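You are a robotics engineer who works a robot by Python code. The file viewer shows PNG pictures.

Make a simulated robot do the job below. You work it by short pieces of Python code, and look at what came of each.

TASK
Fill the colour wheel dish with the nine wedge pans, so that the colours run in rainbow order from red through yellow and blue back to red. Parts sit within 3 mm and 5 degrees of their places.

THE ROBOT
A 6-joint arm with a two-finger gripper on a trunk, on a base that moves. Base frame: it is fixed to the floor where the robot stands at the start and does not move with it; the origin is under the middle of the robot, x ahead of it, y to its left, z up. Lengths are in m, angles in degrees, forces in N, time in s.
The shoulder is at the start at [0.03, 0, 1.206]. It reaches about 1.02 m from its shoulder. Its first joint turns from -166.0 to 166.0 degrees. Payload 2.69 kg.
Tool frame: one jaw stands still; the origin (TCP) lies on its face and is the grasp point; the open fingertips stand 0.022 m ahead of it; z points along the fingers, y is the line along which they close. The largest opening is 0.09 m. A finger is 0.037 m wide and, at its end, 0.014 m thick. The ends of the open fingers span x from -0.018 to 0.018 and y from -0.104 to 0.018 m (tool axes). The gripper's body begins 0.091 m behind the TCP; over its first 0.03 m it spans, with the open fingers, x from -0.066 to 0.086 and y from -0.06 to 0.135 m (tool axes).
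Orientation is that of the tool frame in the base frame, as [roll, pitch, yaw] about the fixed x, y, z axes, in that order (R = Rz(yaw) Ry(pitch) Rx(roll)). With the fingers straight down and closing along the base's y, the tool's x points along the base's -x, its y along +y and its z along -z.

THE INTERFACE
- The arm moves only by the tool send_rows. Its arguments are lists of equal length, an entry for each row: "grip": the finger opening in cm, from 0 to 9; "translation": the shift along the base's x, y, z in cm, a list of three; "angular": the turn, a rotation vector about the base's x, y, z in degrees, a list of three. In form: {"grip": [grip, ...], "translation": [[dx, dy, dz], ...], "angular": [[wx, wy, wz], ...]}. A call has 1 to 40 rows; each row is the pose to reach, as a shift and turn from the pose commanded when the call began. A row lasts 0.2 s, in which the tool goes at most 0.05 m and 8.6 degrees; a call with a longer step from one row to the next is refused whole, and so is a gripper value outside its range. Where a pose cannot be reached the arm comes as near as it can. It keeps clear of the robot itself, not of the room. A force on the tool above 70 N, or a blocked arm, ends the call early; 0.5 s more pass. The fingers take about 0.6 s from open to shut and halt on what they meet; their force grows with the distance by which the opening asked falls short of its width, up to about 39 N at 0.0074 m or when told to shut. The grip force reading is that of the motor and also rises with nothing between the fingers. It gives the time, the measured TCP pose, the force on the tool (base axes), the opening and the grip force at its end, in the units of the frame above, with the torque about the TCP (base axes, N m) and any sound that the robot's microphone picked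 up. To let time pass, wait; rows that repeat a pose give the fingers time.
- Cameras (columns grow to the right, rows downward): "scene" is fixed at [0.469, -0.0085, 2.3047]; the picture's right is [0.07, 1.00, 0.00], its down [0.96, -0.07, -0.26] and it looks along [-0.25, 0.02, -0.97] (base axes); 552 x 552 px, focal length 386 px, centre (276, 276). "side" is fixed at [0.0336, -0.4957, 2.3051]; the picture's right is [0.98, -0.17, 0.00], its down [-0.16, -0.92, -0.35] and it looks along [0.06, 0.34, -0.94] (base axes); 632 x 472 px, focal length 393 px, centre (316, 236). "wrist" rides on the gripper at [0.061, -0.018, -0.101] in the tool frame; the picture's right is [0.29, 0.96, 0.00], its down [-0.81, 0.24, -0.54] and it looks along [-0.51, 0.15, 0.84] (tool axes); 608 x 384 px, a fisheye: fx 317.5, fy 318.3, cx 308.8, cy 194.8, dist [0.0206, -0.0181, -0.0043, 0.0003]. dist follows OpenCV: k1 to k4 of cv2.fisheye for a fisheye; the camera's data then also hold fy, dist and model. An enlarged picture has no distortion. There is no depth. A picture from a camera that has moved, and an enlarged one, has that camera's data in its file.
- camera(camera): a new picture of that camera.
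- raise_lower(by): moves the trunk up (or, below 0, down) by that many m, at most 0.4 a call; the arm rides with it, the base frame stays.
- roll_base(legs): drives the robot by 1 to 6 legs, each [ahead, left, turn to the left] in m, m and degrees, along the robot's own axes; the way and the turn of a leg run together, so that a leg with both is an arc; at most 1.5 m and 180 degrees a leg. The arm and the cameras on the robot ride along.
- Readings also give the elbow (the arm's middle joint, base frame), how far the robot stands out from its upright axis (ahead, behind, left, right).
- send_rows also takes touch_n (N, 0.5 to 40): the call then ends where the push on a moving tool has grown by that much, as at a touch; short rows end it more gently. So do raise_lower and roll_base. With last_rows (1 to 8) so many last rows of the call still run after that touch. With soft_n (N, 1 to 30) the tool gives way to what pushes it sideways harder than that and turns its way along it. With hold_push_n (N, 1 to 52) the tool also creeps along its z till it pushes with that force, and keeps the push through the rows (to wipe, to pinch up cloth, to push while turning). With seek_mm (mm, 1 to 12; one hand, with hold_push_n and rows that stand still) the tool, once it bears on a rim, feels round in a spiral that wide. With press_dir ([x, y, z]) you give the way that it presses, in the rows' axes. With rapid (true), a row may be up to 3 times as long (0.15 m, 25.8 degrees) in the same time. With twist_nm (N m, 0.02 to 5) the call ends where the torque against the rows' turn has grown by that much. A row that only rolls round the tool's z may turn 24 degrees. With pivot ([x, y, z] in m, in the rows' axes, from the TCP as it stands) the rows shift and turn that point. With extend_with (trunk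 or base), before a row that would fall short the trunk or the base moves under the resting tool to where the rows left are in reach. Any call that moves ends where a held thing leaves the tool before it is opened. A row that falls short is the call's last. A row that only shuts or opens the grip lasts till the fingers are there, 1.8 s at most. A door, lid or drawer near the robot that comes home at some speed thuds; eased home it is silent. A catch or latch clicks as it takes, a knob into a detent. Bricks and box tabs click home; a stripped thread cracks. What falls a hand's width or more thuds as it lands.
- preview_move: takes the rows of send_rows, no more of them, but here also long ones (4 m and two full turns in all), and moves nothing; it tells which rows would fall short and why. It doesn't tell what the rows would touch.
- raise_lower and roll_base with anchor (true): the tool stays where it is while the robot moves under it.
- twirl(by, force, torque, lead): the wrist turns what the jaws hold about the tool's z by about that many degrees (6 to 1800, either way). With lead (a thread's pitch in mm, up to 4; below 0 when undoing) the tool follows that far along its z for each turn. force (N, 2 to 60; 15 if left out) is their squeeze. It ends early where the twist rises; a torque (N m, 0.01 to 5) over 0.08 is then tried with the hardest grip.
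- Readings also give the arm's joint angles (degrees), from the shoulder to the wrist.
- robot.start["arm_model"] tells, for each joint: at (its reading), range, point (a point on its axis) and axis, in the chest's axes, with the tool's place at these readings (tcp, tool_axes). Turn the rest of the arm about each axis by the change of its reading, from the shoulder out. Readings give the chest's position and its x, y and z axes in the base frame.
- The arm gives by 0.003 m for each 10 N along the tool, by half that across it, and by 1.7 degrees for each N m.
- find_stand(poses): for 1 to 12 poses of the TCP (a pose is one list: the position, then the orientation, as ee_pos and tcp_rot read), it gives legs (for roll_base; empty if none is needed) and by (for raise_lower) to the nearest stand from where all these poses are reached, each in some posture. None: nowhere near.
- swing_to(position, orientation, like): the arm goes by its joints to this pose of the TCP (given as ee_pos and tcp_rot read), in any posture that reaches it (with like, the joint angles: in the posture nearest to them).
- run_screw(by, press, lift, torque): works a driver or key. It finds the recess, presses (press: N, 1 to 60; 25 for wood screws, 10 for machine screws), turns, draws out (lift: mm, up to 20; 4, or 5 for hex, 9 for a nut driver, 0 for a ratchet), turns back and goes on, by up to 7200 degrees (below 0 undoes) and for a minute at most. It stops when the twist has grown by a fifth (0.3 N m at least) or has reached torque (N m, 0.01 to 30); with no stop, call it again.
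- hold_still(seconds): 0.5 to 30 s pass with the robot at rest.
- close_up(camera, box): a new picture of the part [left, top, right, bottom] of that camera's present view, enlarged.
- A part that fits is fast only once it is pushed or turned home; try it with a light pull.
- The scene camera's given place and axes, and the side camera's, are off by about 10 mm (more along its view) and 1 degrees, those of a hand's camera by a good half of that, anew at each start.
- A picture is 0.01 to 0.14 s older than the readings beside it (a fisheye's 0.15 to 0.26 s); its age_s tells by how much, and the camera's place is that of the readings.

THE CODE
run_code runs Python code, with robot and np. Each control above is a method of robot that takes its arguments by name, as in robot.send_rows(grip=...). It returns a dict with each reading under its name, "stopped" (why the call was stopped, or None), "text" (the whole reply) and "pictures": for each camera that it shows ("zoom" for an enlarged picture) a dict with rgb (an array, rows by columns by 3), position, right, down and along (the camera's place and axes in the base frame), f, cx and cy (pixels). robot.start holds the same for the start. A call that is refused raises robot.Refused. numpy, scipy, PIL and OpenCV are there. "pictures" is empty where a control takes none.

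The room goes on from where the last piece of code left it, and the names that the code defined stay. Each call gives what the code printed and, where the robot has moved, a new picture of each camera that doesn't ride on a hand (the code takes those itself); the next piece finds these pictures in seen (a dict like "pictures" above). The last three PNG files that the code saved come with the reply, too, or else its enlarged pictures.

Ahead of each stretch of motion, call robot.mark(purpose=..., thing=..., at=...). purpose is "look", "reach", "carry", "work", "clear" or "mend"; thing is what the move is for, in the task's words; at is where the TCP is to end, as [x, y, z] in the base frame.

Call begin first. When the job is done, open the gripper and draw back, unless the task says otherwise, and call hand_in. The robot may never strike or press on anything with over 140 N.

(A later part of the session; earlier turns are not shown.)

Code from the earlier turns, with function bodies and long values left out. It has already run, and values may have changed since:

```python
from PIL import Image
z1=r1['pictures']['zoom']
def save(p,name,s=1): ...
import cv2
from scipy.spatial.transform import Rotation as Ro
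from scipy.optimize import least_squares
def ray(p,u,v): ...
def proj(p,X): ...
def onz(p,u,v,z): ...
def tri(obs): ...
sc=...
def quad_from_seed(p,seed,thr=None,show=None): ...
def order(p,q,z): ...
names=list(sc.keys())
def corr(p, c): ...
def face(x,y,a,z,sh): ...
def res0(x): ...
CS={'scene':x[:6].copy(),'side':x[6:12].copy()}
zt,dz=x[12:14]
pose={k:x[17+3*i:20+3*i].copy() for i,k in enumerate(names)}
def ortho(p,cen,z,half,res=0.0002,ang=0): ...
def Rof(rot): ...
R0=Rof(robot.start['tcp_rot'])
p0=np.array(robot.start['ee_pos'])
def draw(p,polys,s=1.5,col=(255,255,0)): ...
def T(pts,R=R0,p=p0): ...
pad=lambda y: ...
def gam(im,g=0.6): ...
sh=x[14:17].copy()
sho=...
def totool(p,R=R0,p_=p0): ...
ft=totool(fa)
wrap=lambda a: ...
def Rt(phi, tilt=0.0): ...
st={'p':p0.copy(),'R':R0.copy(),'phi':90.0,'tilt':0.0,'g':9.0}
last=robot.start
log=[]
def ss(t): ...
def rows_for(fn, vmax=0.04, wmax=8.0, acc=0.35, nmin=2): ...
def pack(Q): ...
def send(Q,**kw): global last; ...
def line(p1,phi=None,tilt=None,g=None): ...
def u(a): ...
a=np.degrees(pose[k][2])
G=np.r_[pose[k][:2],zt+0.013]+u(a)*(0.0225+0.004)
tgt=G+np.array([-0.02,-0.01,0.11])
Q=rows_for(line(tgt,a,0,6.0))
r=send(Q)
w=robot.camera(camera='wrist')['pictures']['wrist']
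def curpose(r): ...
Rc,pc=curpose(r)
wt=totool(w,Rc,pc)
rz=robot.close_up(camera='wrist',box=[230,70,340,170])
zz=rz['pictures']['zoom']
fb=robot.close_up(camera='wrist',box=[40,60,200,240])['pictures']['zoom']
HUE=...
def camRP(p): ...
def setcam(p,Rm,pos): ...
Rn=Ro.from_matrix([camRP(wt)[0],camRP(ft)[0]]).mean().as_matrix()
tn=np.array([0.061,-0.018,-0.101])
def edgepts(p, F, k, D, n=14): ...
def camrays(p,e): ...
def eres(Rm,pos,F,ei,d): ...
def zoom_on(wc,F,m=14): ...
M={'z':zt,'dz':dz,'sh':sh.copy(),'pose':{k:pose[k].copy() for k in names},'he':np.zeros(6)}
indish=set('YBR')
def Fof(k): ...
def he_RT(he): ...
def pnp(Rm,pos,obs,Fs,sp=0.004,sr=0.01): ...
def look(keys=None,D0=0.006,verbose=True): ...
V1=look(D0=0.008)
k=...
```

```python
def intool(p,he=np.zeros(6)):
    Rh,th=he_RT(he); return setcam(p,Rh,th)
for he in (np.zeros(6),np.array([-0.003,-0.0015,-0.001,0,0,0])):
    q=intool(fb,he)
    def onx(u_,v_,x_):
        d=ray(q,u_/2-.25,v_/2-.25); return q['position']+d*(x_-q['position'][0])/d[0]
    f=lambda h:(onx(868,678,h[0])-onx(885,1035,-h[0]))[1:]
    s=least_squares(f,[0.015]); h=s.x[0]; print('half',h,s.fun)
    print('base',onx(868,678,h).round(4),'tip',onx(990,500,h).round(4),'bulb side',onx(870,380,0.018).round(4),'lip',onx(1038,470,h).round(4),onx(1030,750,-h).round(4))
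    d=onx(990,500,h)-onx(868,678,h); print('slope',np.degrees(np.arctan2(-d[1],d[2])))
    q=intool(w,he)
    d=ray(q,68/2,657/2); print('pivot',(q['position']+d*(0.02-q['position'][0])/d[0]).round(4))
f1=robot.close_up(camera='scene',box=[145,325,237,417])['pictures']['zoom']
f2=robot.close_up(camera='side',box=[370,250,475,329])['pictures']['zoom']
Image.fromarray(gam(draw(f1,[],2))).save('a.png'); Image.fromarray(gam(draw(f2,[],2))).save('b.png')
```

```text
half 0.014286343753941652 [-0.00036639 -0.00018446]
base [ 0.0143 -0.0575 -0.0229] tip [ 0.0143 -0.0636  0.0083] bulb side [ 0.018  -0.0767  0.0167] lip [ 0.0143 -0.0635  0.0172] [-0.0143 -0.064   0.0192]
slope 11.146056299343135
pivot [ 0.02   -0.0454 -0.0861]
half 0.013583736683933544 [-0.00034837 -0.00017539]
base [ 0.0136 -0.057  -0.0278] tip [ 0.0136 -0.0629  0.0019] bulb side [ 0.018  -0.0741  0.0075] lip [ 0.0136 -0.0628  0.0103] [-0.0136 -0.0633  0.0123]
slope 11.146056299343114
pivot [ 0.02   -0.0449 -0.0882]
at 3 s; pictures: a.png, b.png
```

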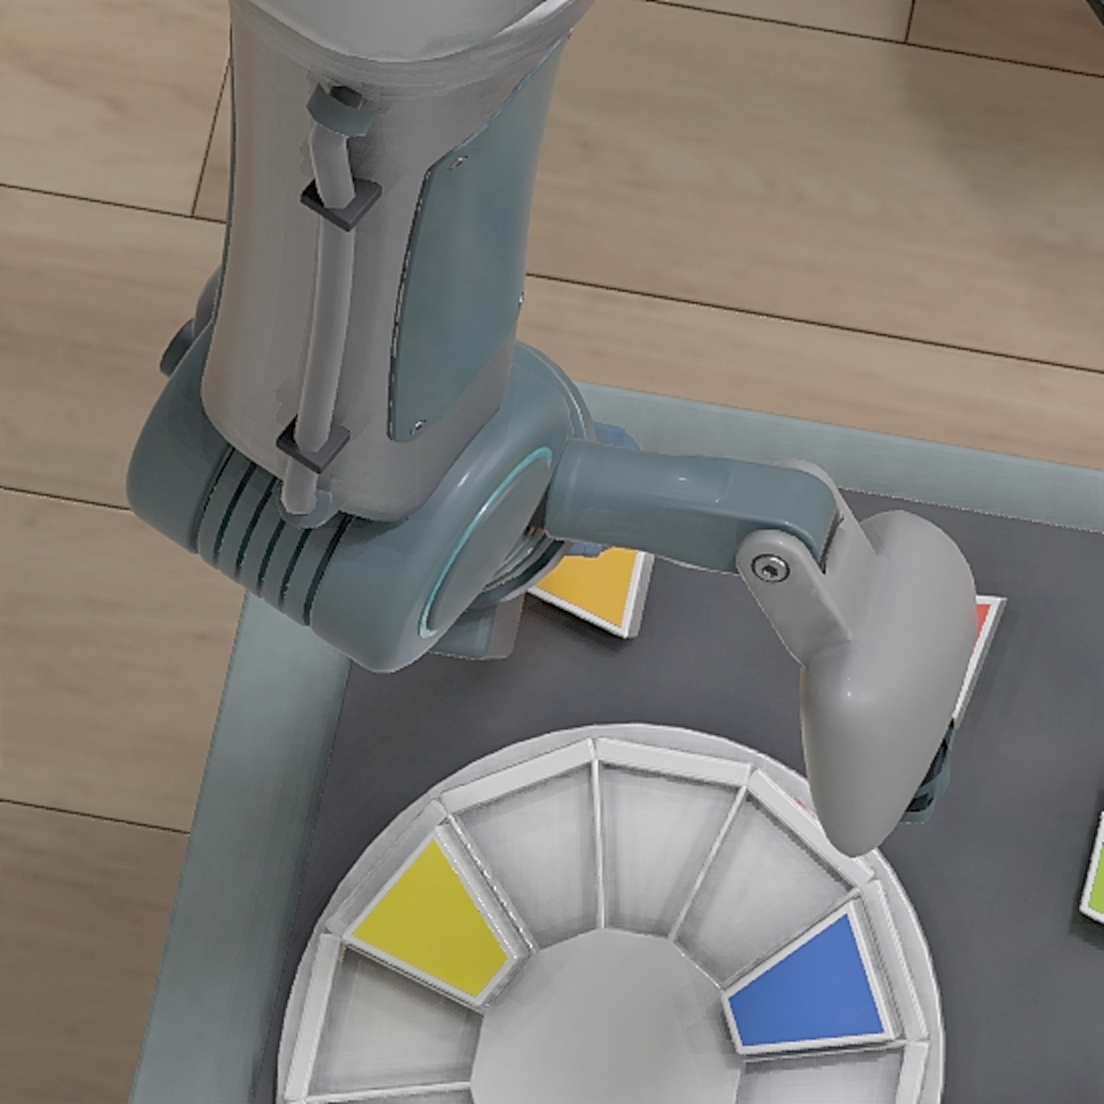

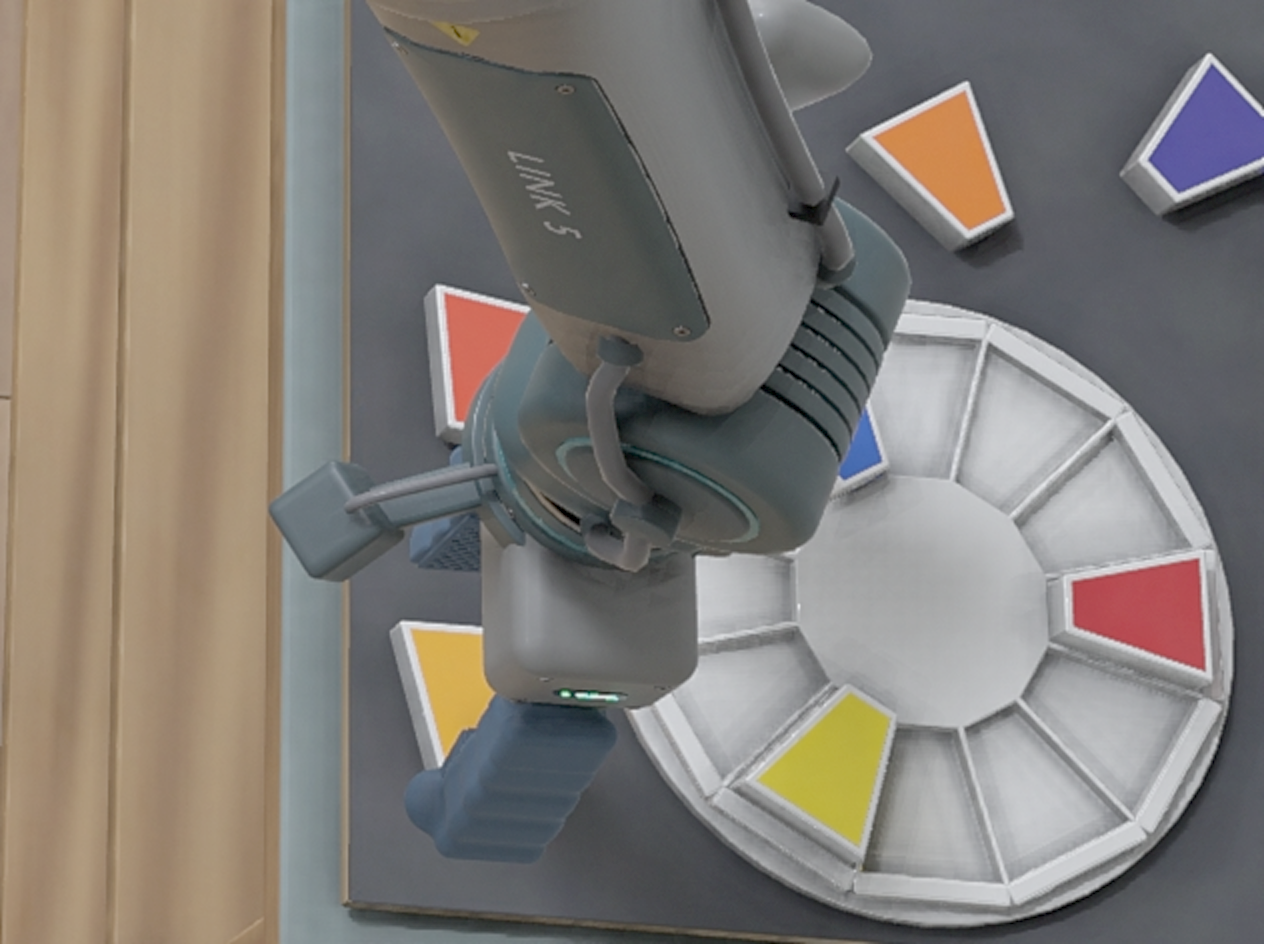

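```python
fs=robot.close_up(camera='side',box=[385,285,437,325])['pictures']['zoom']
print(fs['f'],fs['rgb'].shape)
fsc=corr(fs,CS['side'])
Rh,th=he_RT(np.zeros(6))
im=gam(draw(fsc,[T(pad(0),V1['Rt'],V1['pt'])],2),0.6)
Image.fromarray(im).save('a.png')
fa=robot.close_up(camera='wrist',box=[290,110,390,210])['pictures']['zoom']
Image.fromarray(gam(draw(fa,[],2))).save('b.png')
```

```text
4640.7 (472, 632, 3)
at 3 s; pictures: a.png, b.png
```

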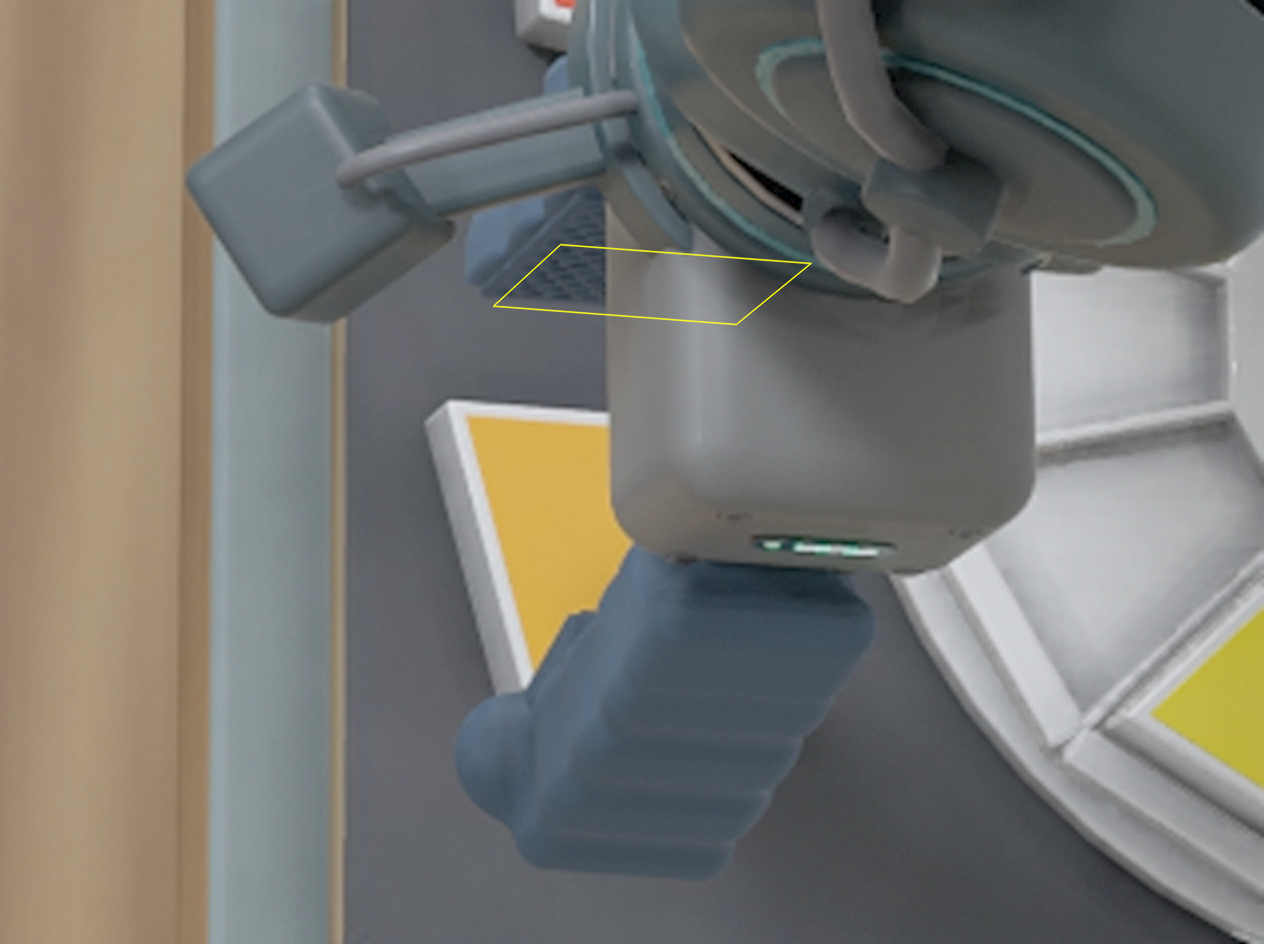

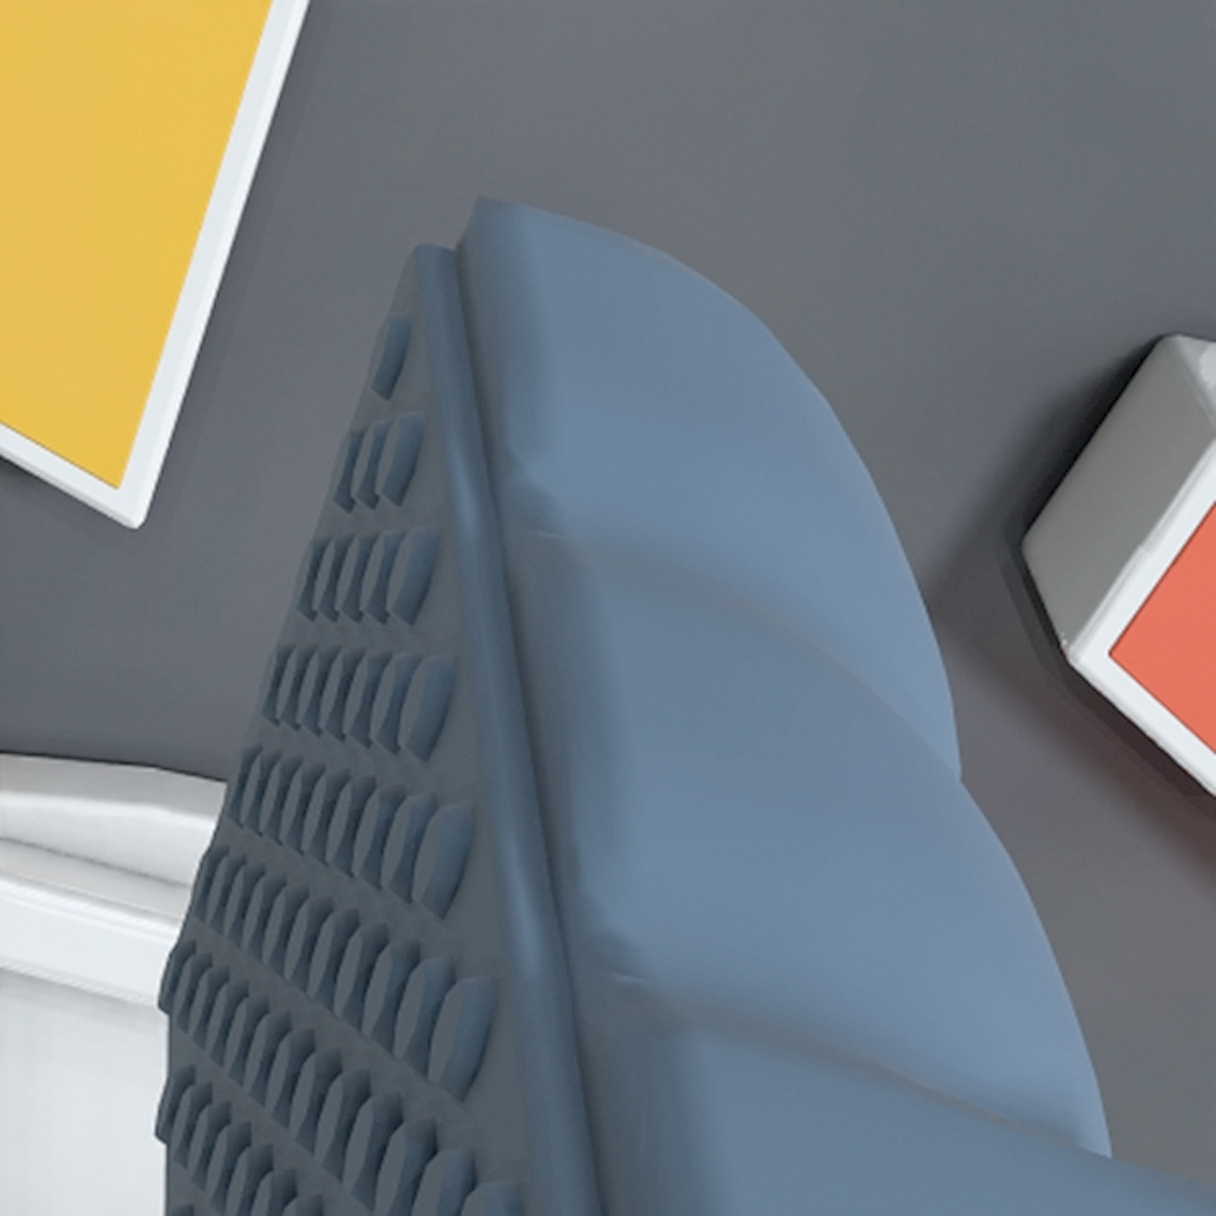

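```python
for (a_,b_) in (((490,297),(418,246)),((470,285),(480,198))):
    X,e=tri([(fsc,a_[0]/2-.25,a_[1]/2-.25),(setcam(fa,V1['R'],V1['p']),b_[0]/2-.25,b_[1]/2-.25)])
    print((V1['Rt'].T@(X-V1['pt'])).round(4),np.round(e,4))
X,e=tri([(fsc,512/2,757/2),(setcam(fb,V1['R'],V1['p']),855/2,470/2)]); print('bulb',(V1['Rt'].T@(X-V1['pt'])).round(4),np.round(e,4))
# pad outline as a family in camera distance
q=setcam(ft,V1['Rt'].T@V1['R'],tn)
for cy in(-0.018,-0.019,-0.02,-0.021):
    o=[]
    for nm,(u_,v_) in {'tip+x':(515,122),'tip-x':(392,470),'base+x':(597,690),'base-x':(388,1138)}.items():
        d=ray(q,u_/2-.25,v_/2-.25); oo=tn.copy(); oo[1]=cy; o.append((oo+d*(-cy)/d[1])[[0,2]]*1000)
    print(cy,np.round(o,1).tolist())
```

```text
[0.0178 0.002  0.0251] [0.0001 0.0001]
[0.0219 0.0026 0.0201] [0. 0.]
bulb [ 0.0189 -0.0697 -0.0002] [0.0016 0.0016]
-0.018 [[23.2, 10.0], [-6.9, 11.3], [23.9, -51.5], [-4.2, -51.0]]
-0.019 [[21.1, 16.2], [-10.7, 17.6], [21.9, -48.7], [-7.8, -48.3]]
-0.02 [[19.0, 22.4], [-14.5, 23.8], [19.8, -46.0], [-11.4, -45.5]]
-0.021 [[16.9, 28.5], [-18.2, 30.0], [17.8, -43.2], [-15.1, -42.7]]
at 3 s; pictures: none, as the robot has not moved
```

```python
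M['he']=np.array([-0.003,-0.0015,-0.001,0,0,0])
V1=look(); views=[V1]
off=V1['pt']-st['p']; dphi=Ro.from_matrix(V1['Rt']@st['R'].T).as_rotvec(degrees=True)[2]
def grasp_pose(k,xo,depth=0.0105,gap=0.003,flip=False):
    a=np.degrees(M['pose'][k][2])+(180 if flip else 0)
    return np.r_[M['pose'][k][:2],M['z']-depth+0.022]+u(a)*(0.0225+gap)+u(a+90)*xo,a
G,a=grasp_pose('yo',0.006,gap=0.004)
r=send(rows_for(line(G-off+[0,0,0.022],a-dphi,0,5.6),vmax=0.03))
V=look(); views.append(V)
print('to go',((G-V['pt'])*1000).round(1))
Image.fromarray(draw(setcam(V['w'],V['R'],V['p']),[Fof(k) for k in names]+[T(pad(0),V['Rt'],V['pt'])],2)).save('c.png')
```

```text
seen {'yo': 49, 'ro': 49, 'yg': 49, 'rv': 49, 'bg': 33, 'Y': 49, 'R': 49} rms mrad 0.26
 tool(vision)-cmd [-0.4  7.  -7.3] [0.   0.06 0.25] cam-cmd [-2.6  1.   0.1] read-cmd [-2.8  0.  -1.4]
n 6 t 4.8 pos [0.4245, -0.2808, 0.8883] err mm [-3.2  1.   1.2] rot err [-0.14  0.24  0.21] F [0.0, 0.6, -0.1] open 0.0562 gf 0.0 stop None {}
seen {'yo': 49, 'ro': 49, 'yg': 49, 'Y': 49, 'R': 49} rms mrad 0.41
 tool(vision)-cmd [-2.1  7.6 -3.2] [0.25 0.41 0.49] cam-cmd [-2.9  1.4 -0.7] read-cmd [-3.2  1.   1.2]
to go [  1.7  -0.6 -26.1]
at 5 s; pictures: scene, side, c.png
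```

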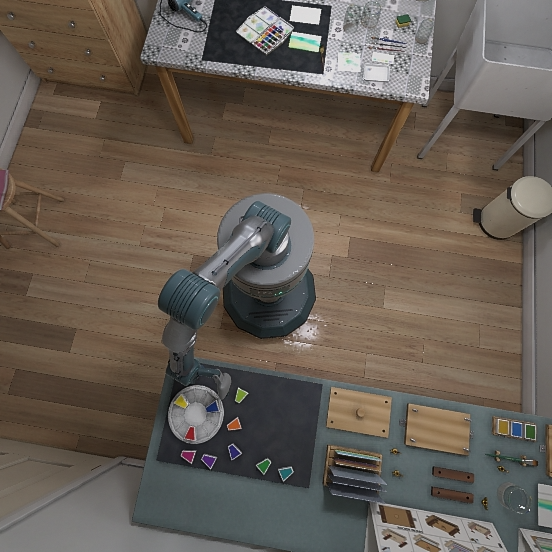

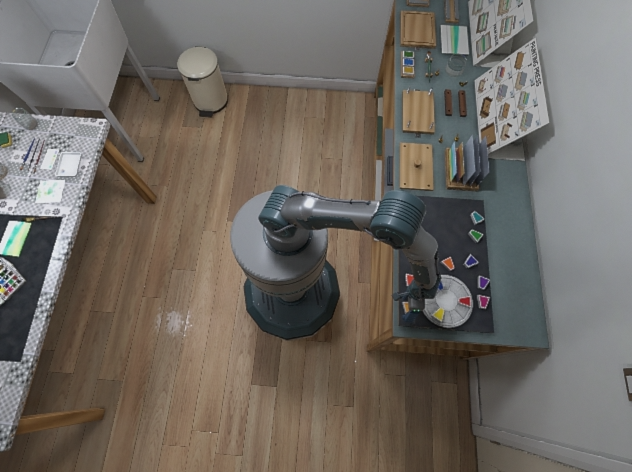

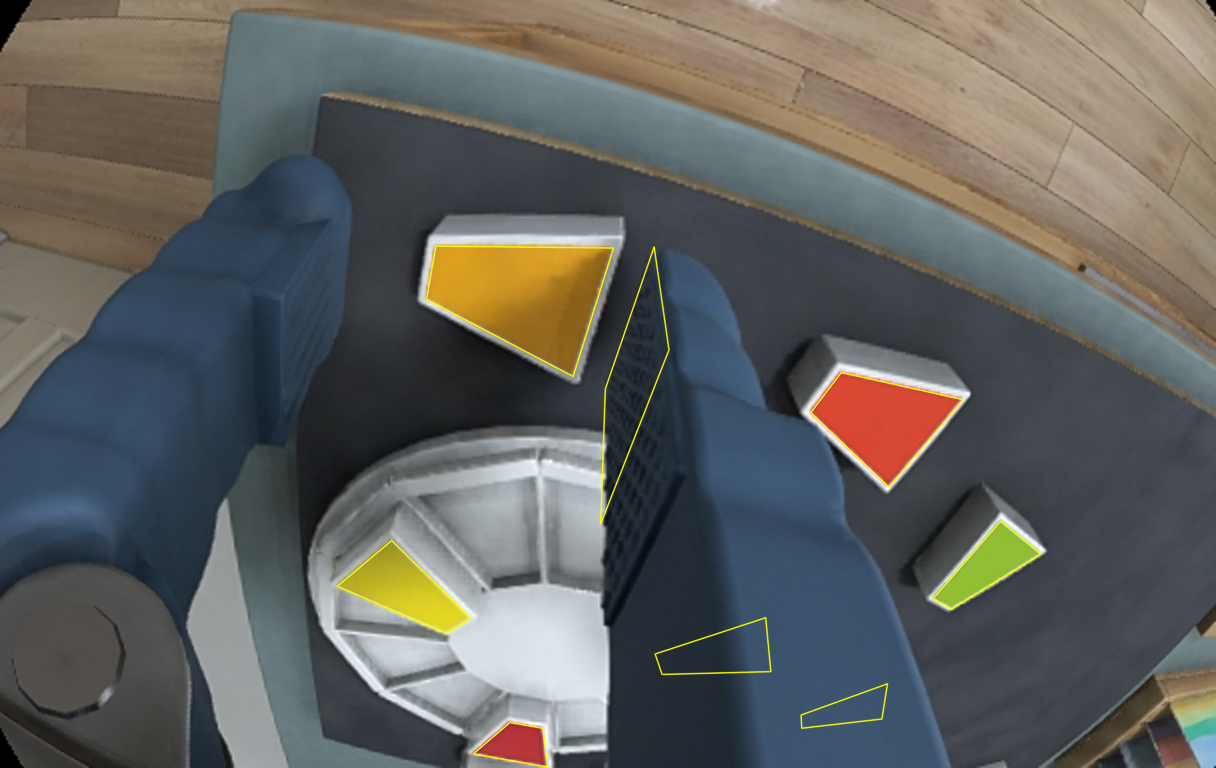

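```python
d=G-V['pt']
r=send(rows_for(line(st['p']+d+[0,0,0.0005],st['phi']-0.2),vmax=0.008),touch_n=6)
V=look(); views.append(V)
print('to go',((G-V['pt'])*1000).round(1))
Image.fromarray(draw(setcam(V['w'],V['R'],V['p']),[Fof(k) for k in names]+[T(pad(0),V['Rt'],V['pt'])],2)).save('c.png')
zz=robot.close_up(camera='wrist',box=[120,70,360,260])['pictures']['zoom']; Image.fromarray(gam(draw(zz,[],2),0.7)).save('a.png')
```

```text
n 7 t 6.7 pos [0.4277, -0.2829, 0.8611] err mm [-1.7 -0.5 -0.5] rot err [-0.17  0.15  0.41] F [0.3, 1.5, 1.2] open 0.0562 gf 0.1 stop None {}
seen {'yo': 47, 'ro': 49, 'yg': 49, 'Y': 36} rms mrad 0.45
 tool(vision)-cmd [-1.4  8.  -6.3] [0.2  0.29 0.69] cam-cmd [-2.3  1.6 -0.8] read-cmd [-1.7 -0.5 -0.5]
to go [-0.7 -0.5  2.5]
at 7 s; pictures: scene, side, c.png, a.png
```

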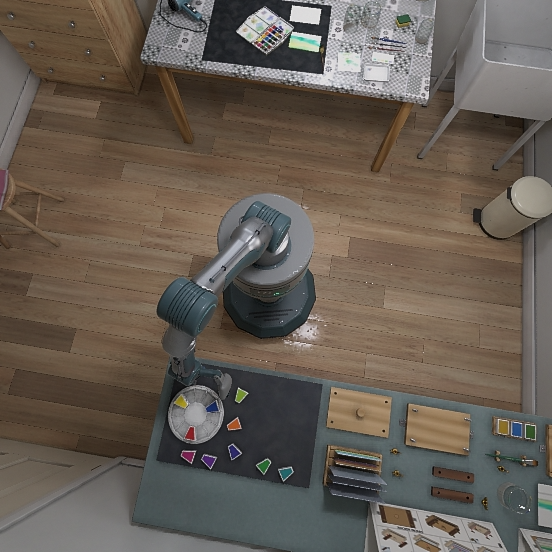

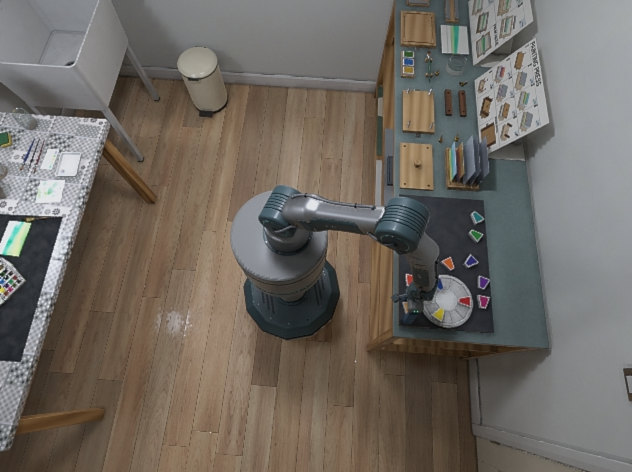

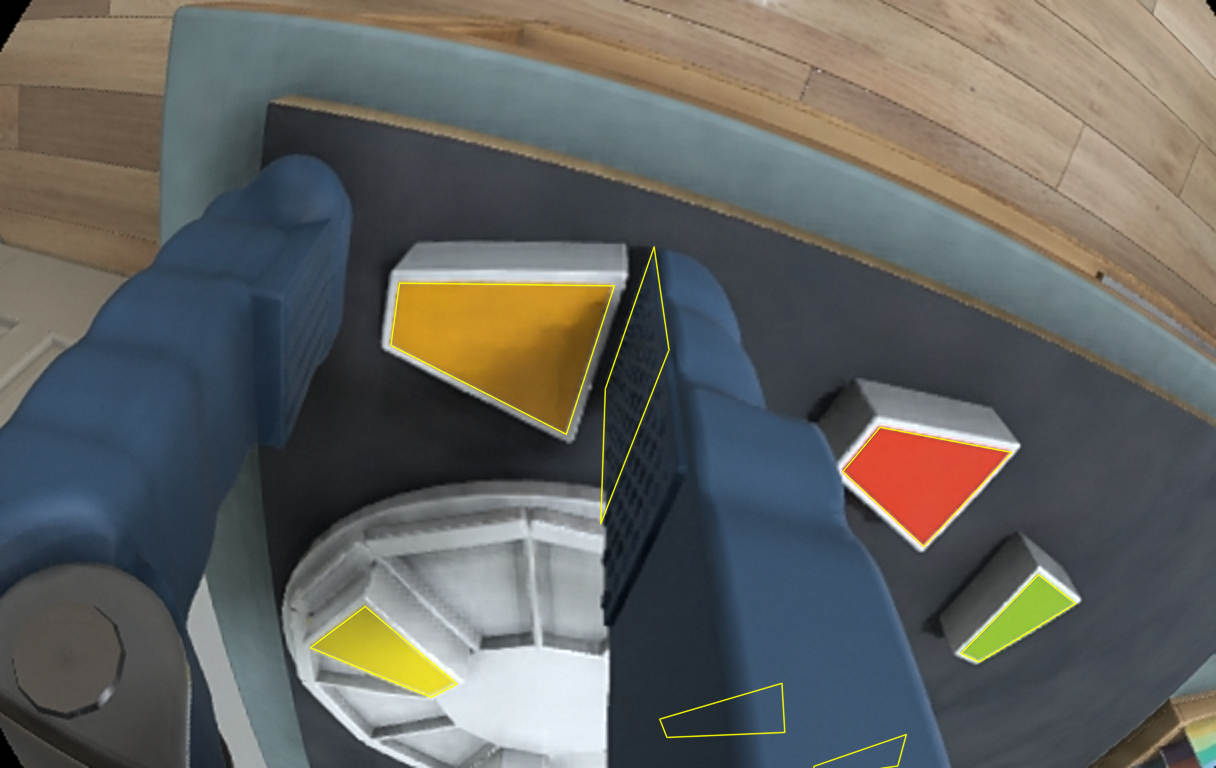

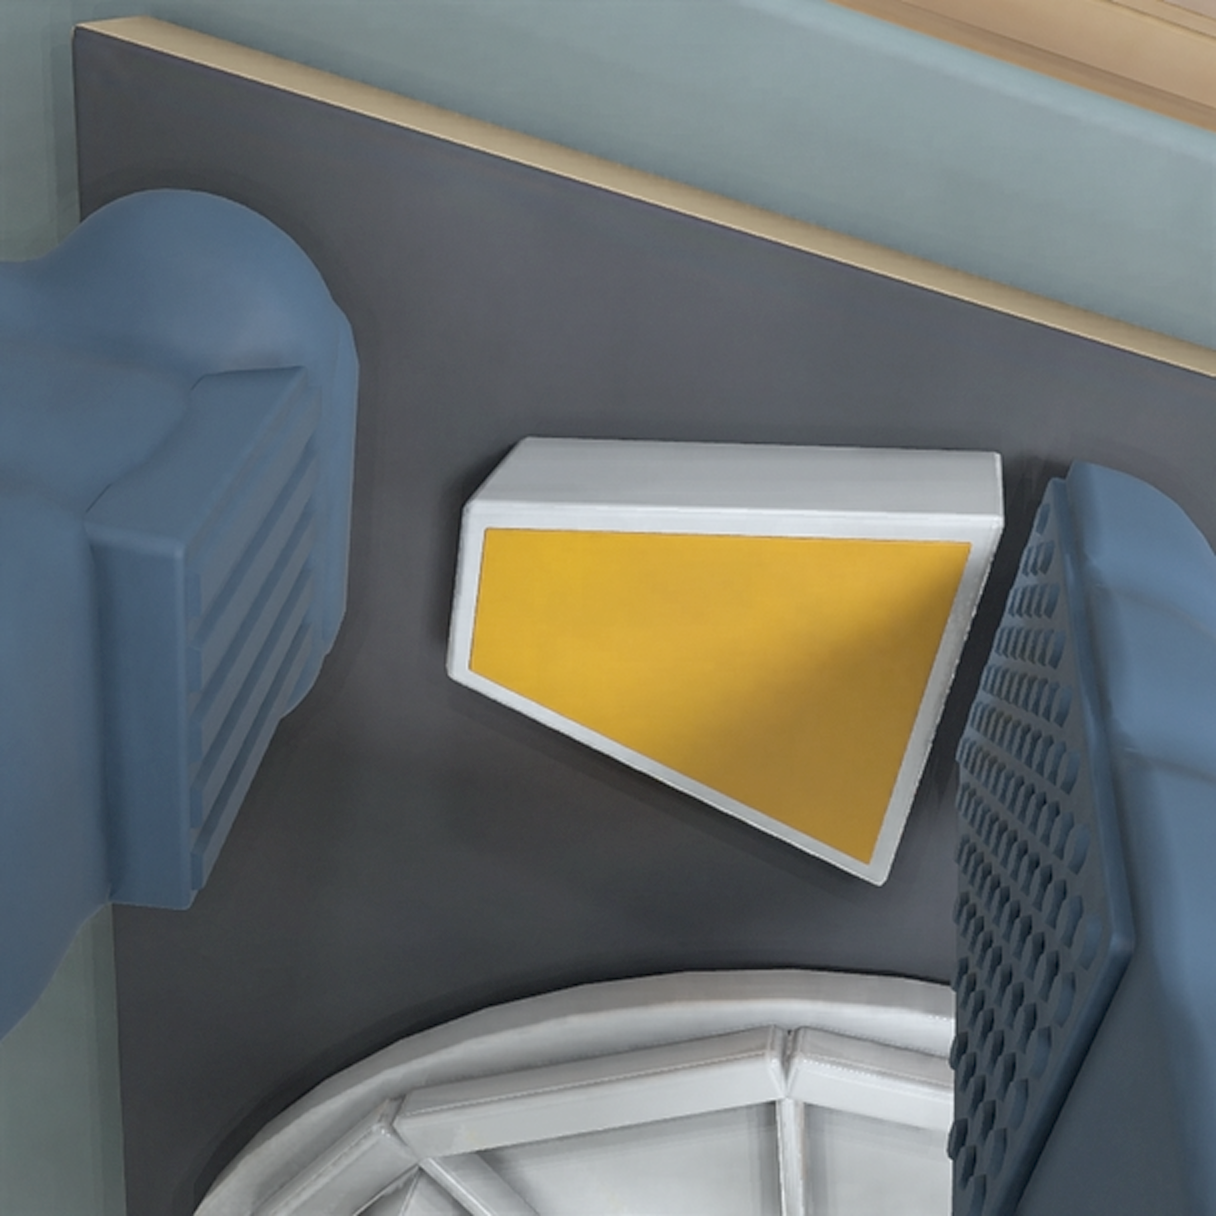

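```python
p1=st['p']-u(st['phi'])*0.002+[0,0,0.001]
Q=[(p1,st['phi'],0,4.9),(p1,st['phi'],0,4.4),(p1,st['phi'],0,4.0),(p1,st['phi'],0,4.0)]
r=send(Q)
V=look([k for k in names if k!='yo'])
def held(k,V,guess,D0=0.006):
    # pose of held pan in the tool frame. guess: (R,t) of the face
    Rh,th=he_RT(M['he']); F0=face(0,0,0,0,M['sh']); Rg,tg=guess
    zp=zoom_on(setcam(V['w'],Rh,th),F0@Rg.T+tg,m=22); zt_=setcam(zp,Rh,th)
    R1,t1=Rg,tg
    for Dm in(D0,0.003,0.001):
        e=edgepts(zt_,F0@R1.T+t1,k,max(12,Dm/0.12*zp['f']),n=30); ei=e[:,0].astype(int); d=camrays(zp,e)
        f=lambda v:np.r_[eres(Rh,th,F0@(Ro.from_rotvec(v[3:]).as_matrix()@Rg).T+tg+v[:3],ei,d)/0.0005,v[3:]/0.1]
        s=least_squares(f,np.zeros(6),loss='soft_l1',x_scale=0.001); R1=Ro.from_rotvec(s.x[3:]).as_matrix()@Rg; t1=tg+s.x[:3]
    print(' held',k,'t mm',(t1*1000).round(2),'rot',np.degrees(s.x[3:]).round(2),'n',np.bincount(ei),'rms',(np.sqrt(np.mean(s.fun**2))*0.5).round(2))
    return dict(R=R1,t=t1,zp=zt_,obs=(ei,d))
def guess_hold(xo,depth=0.0105,flip=False,tilt=0):
    Rtool=Rt(180 if flip else 0,tilt)
    return Rtool.T@np.eye(3),np.array([-xo,-0.0225,0.022-depth])
H=held('yo',V,guess_hold(0.006))
Image.fromarray(gam(draw(H['zp'],[face(0,0,0,0,M['sh'])@H['R'].T+H['t']],2),0.7)).save('a.png')
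zz=robot.close_up(camera='wrist',box=[120,70,360,260])['pictures']['zoom']; Image.fromarray(gam(draw(zz,[],2),0.7)).save('b.png')
print('pan in map',V['Rt']@H['t']+V['pt'],M['z'],M['pose']['yo'])
```

```text
n 4 t 7.8 pos [0.4273, -0.2837, 0.8633] err mm [-1.6  0.6  0.7] rot err [ 0.03  0.1  -0.09] F [0.9, -0.7, -0.1] open 0.0437 gf 20.3 stop None {}
seen {'ro': 49, 'yg': 49, 'Y': 49} rms mrad 0.46
 tool(vision)-cmd [-1.3  8.1 -6.8] [ 0.22 -0.09  0.09] cam-cmd [-2.   1.4  0.3] read-cmd [-1.6  0.6  0.7]
 held yo t mm [ -4.76 -23.39   8.8 ] rot [ 0.22 -0.77 -0.26] n [15 30 29 30] rms 0.08
pan in map [ 0.42640094 -0.30009308  0.84687528] 0.8463154577810434 [ 0.4266316  -0.30199141  1.32180416]
at 8 s; pictures: scene, side, a.png, b.png
```

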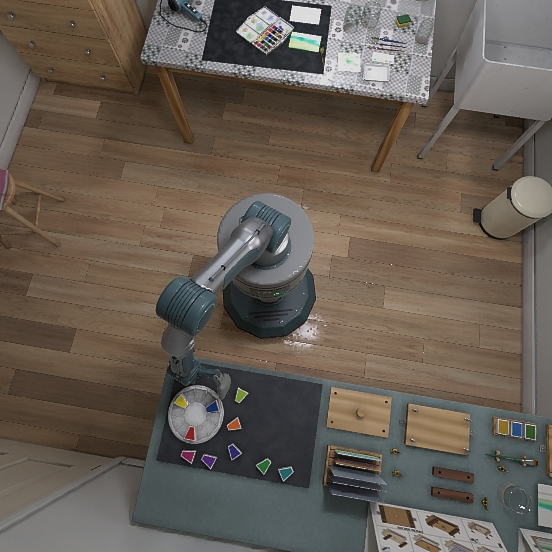

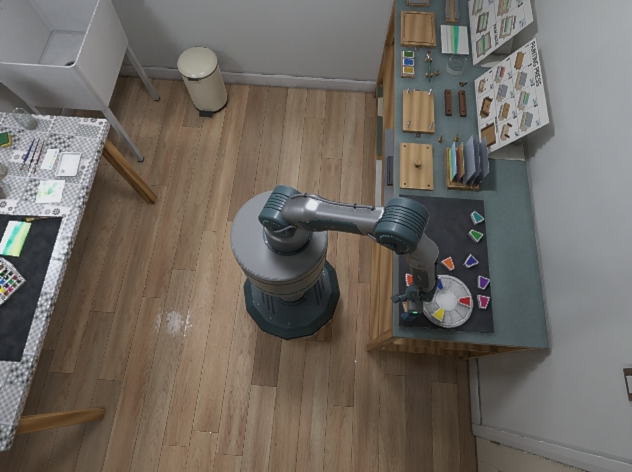

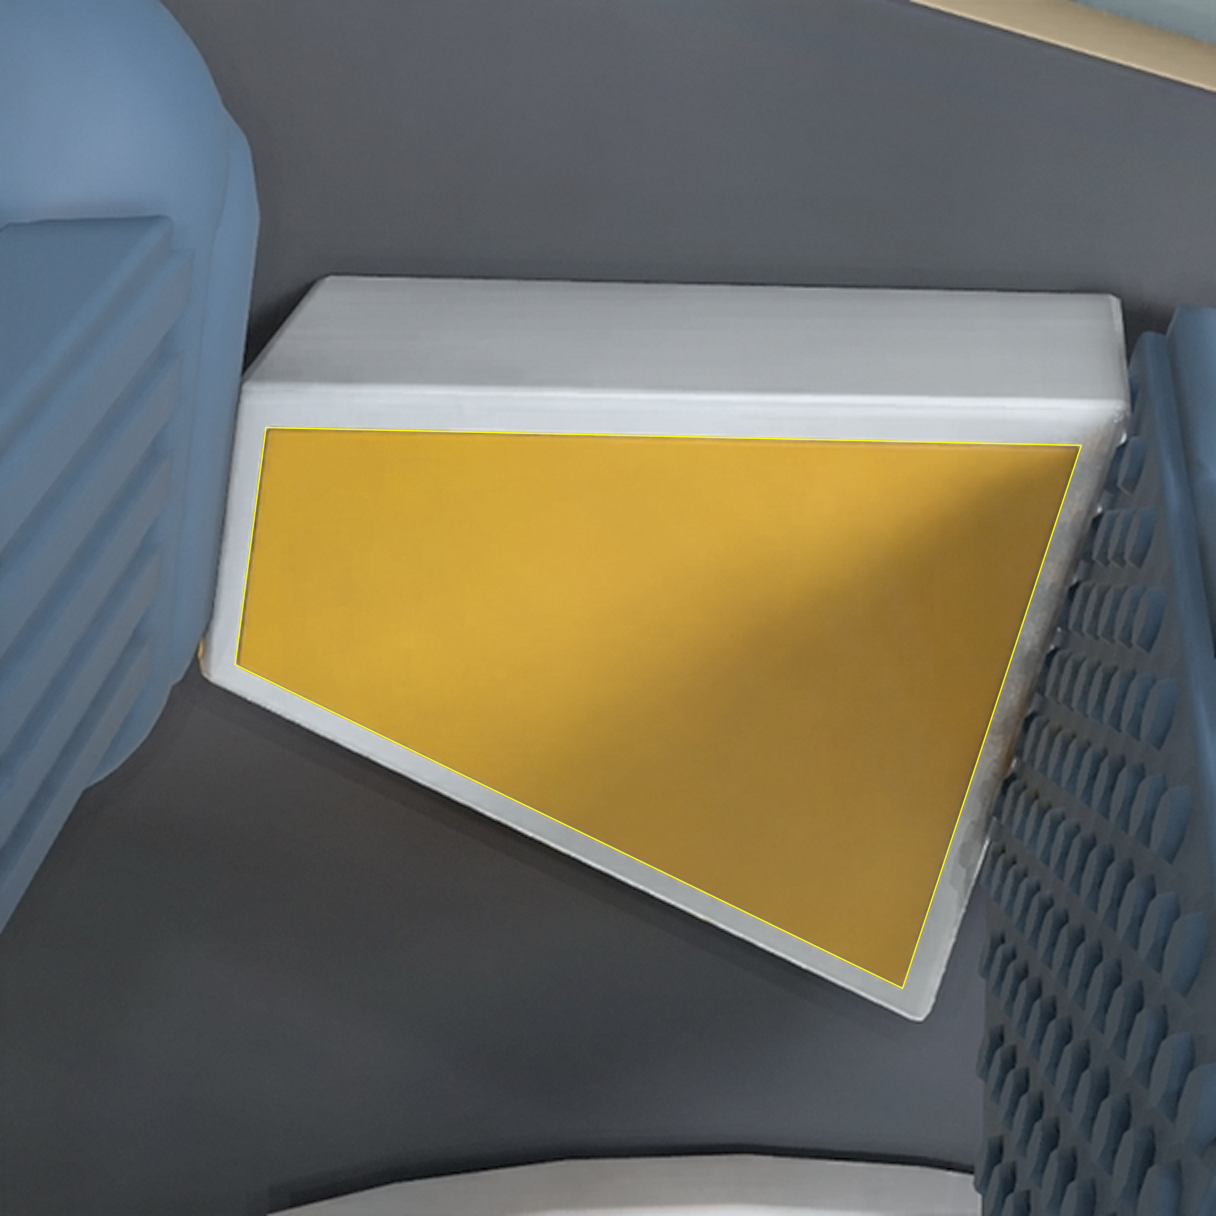

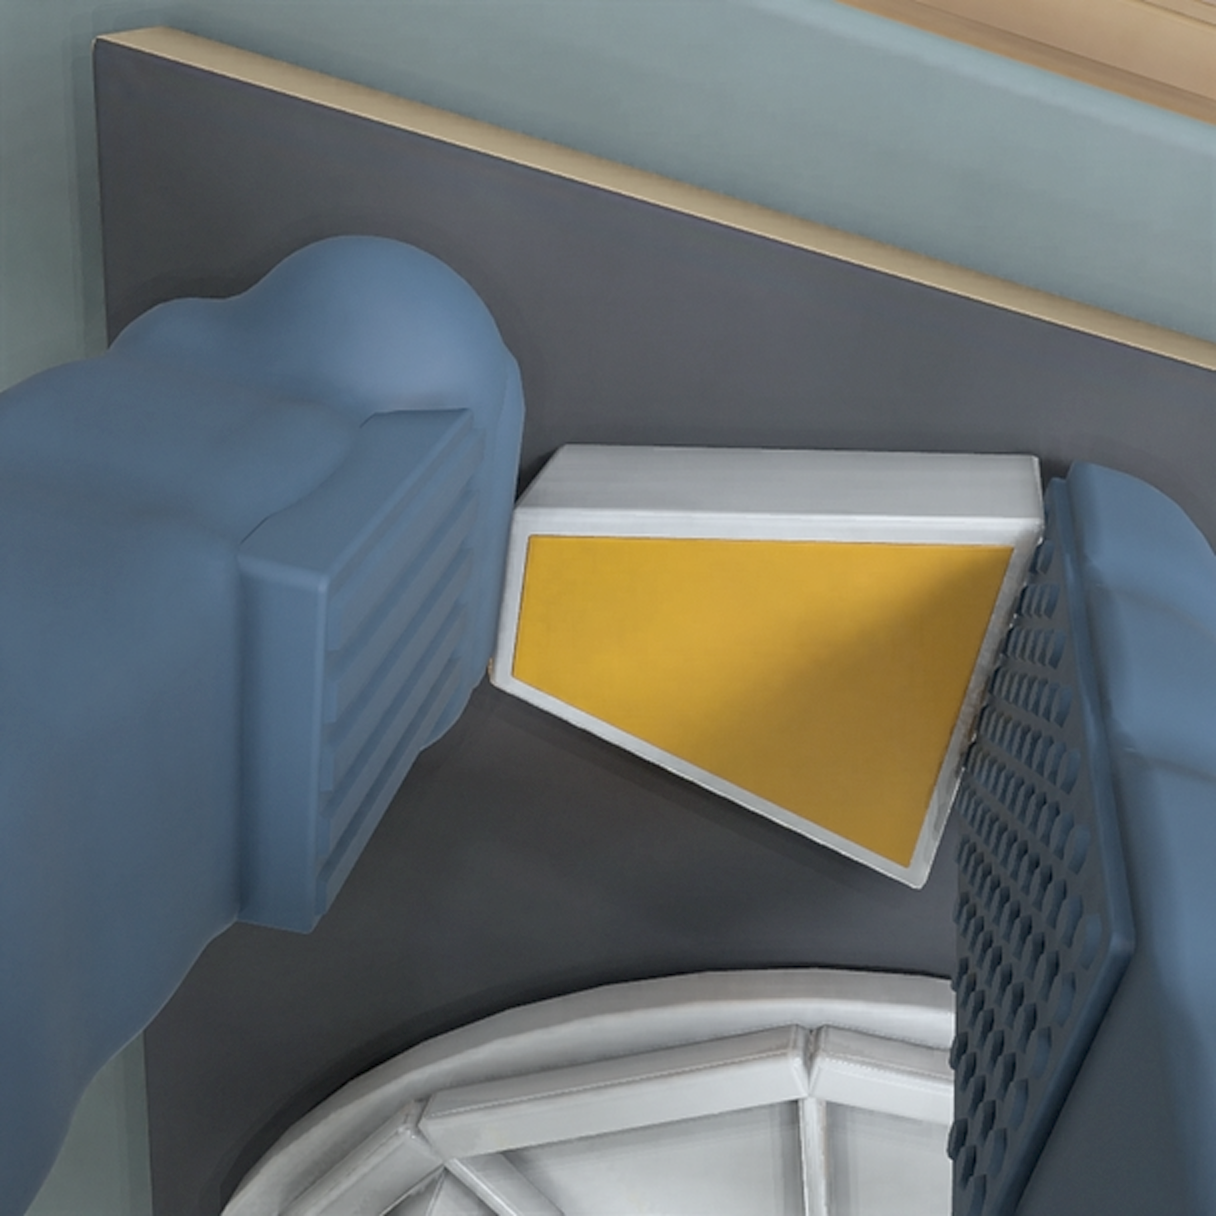

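```python
def trap(t,T_,ra):
    t=np.clip(t,0,T_); ra=min(ra,T_/2); v=1/(T_-ra)
    if t<ra: return 0.5*v*t*t/ra
    if t>T_-ra: return 1-0.5*v*(T_-t)**2/ra
    return v*(t-ra/2)
def arc(p1,phi1,tilt1,g1,zc,lead=2.0,tail=1.5,nup=4,ndn=4,gdelay=2.5,vmax=0.036,wmax=8.2):
    a=dict(st); p0_=a['p']; p1=np.array(p1,float); ra=3
    Th=max(np.linalg.norm((p1-p0_)[:2])/vmax,np.hypot(phi1-a['phi'],tilt1-a['tilt'])/wmax,2)+ra
    n=int(np.ceil(Th+lead+tail)); Th=n-lead-tail; Q=[]
    for t in range(1,n+1):
        s=trap(t-lead,Th,ra); p=p0_+s*(p1-p0_)
        p[2]=p0_[2]+(zc-p0_[2])*ss(t/nup)+(p1[2]-zc)*ss((t-(n-ndn))/ndn)
        Q.append((p,a['phi']+s*(phi1-a['phi']),a['tilt']+s*(tilt1-a['tilt']),g1 if t>gdelay else a['g']))
    return Q
def dish():
    C=np.mean([M['pose'][k][:2] for k in 'YBR'],0)
    rad=np.mean([np.linalg.norm(M['pose'][k][:2]-C) for k in 'YBR'])
    a0=np.mean([wrap(np.degrees(np.arctan2(*(M['pose'][k][:2]-C)[::-1]))-o) for k,o in(('R',0),('Y',-120),('B',120))])
    return C,rad,a0
SL={'ro':-30,'o':-60,'yo':-90,'yg':-150,'g':-180,'bg':-210,'bv':90,'v':60,'rv':30}
def slot(k):
    C,rad,a0=dish(); a=a0+SL[k]
    return np.r_[C,M['z']+M['dz']]+rad*u(a),a
def yawof(Rm): return np.degrees(np.arctan2(Rm[1,0],Rm[0,0]))
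def place_pose(k,H,phi_near,tilt=0):
    S,a=slot(k)
    phi=phi_near+wrap(a-yawof(Rt(phi_near,tilt)@H['R']))
    return S-Rt(phi,tilt)@H['t'],phi
off=V['pt']-st['p']
Pp,phi=place_pose('yo',H,-104); print(Pp,phi)
Q=arc(Pp-off+[0,0,0.026],phi-0.3,0,4.0,zc=st['p'][2]+0.048)
print(len(Q),robot.preview_move(**pack(Q))['text'])
robot.mark(purpose='carry',thing='yellow-orange wedge pan',at=(Pp-off).tolist())
r=send(Q)
def rel(k,H,keys=None,D0=0.006):
    V=look([j for j in names if j!=k] if keys is None else keys,D0=D0)
    H=held(k,V,(H['R'],H['t']),D0=0.003)
    S,a=slot(k); X=V['Rt']@H['t']+V['pt']; Rp=V['Rt']@H['R']
    e=S-X; da=wrap(a-yawof(Rp))
    print(' pan->slot mm',(e*1000).round(2),'radial %.2f tang %.2f'%(e@u(a)*1000,e@u(a+90)*1000),'yaw %.2f'%da,'lean',np.degrees(Rp[:2,2]).round(2))
    return V,H,e,da
V,H,e,da=rel('yo',H,D0=0.008)
def show(V,k=None,H=None,name='c.png'):
    polys=[Fof(j) for j in names if j!=k]
    if k is not None: S,a=slot(k); polys+=[face(*S[:2],np.radians(a),S[2]-0.012,sho)]
    Image.fromarray(draw(setcam(V['w'],V['R'],V['p']),polys,2)).save(name)
show(V,'yo',H)
```

```text
[ 0.5594661  -0.3804396   0.86308184] -104.70723561262406
29 would fall short: row 28, 29 (row 28: joint 6 at its end (1 is at the shoulder); short by 0.003 m and 27.0 degrees; another posture of the arm reaches the last pose; with extend_with the robot looks for a place from which the rows are in reach)
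n 29 t 14.1 pos [0.5586, -0.3881, 0.8959] err mm [-2.1  0.4  0. ] rot err [0.27 0.24 0.11] F [-0.3, -0.1, -0.7] open 0.0437 gf 20.6 stop None {}
seen {'Y': 23} rms mrad 0.03
 tool(vision)-cmd [ 0.6  4.9 -1.3] [0.55 0.19 0.21] cam-cmd [-1.9  0.8 -0.3] read-cmd [-2.1  0.4  0. ]
 held yo t mm [ -4.72 -23.31   8.68] rot [ 0.07 -0.09  0.03] n [ 6 30 30 27] rms 0.08
 pan->slot mm [ -1.9    3.16 -31.87] radial -2.59 tang -2.63 yaw 0.12 lean [ 0.95 -1.05]
at 14 s; pictures: scene, side, c.png
```

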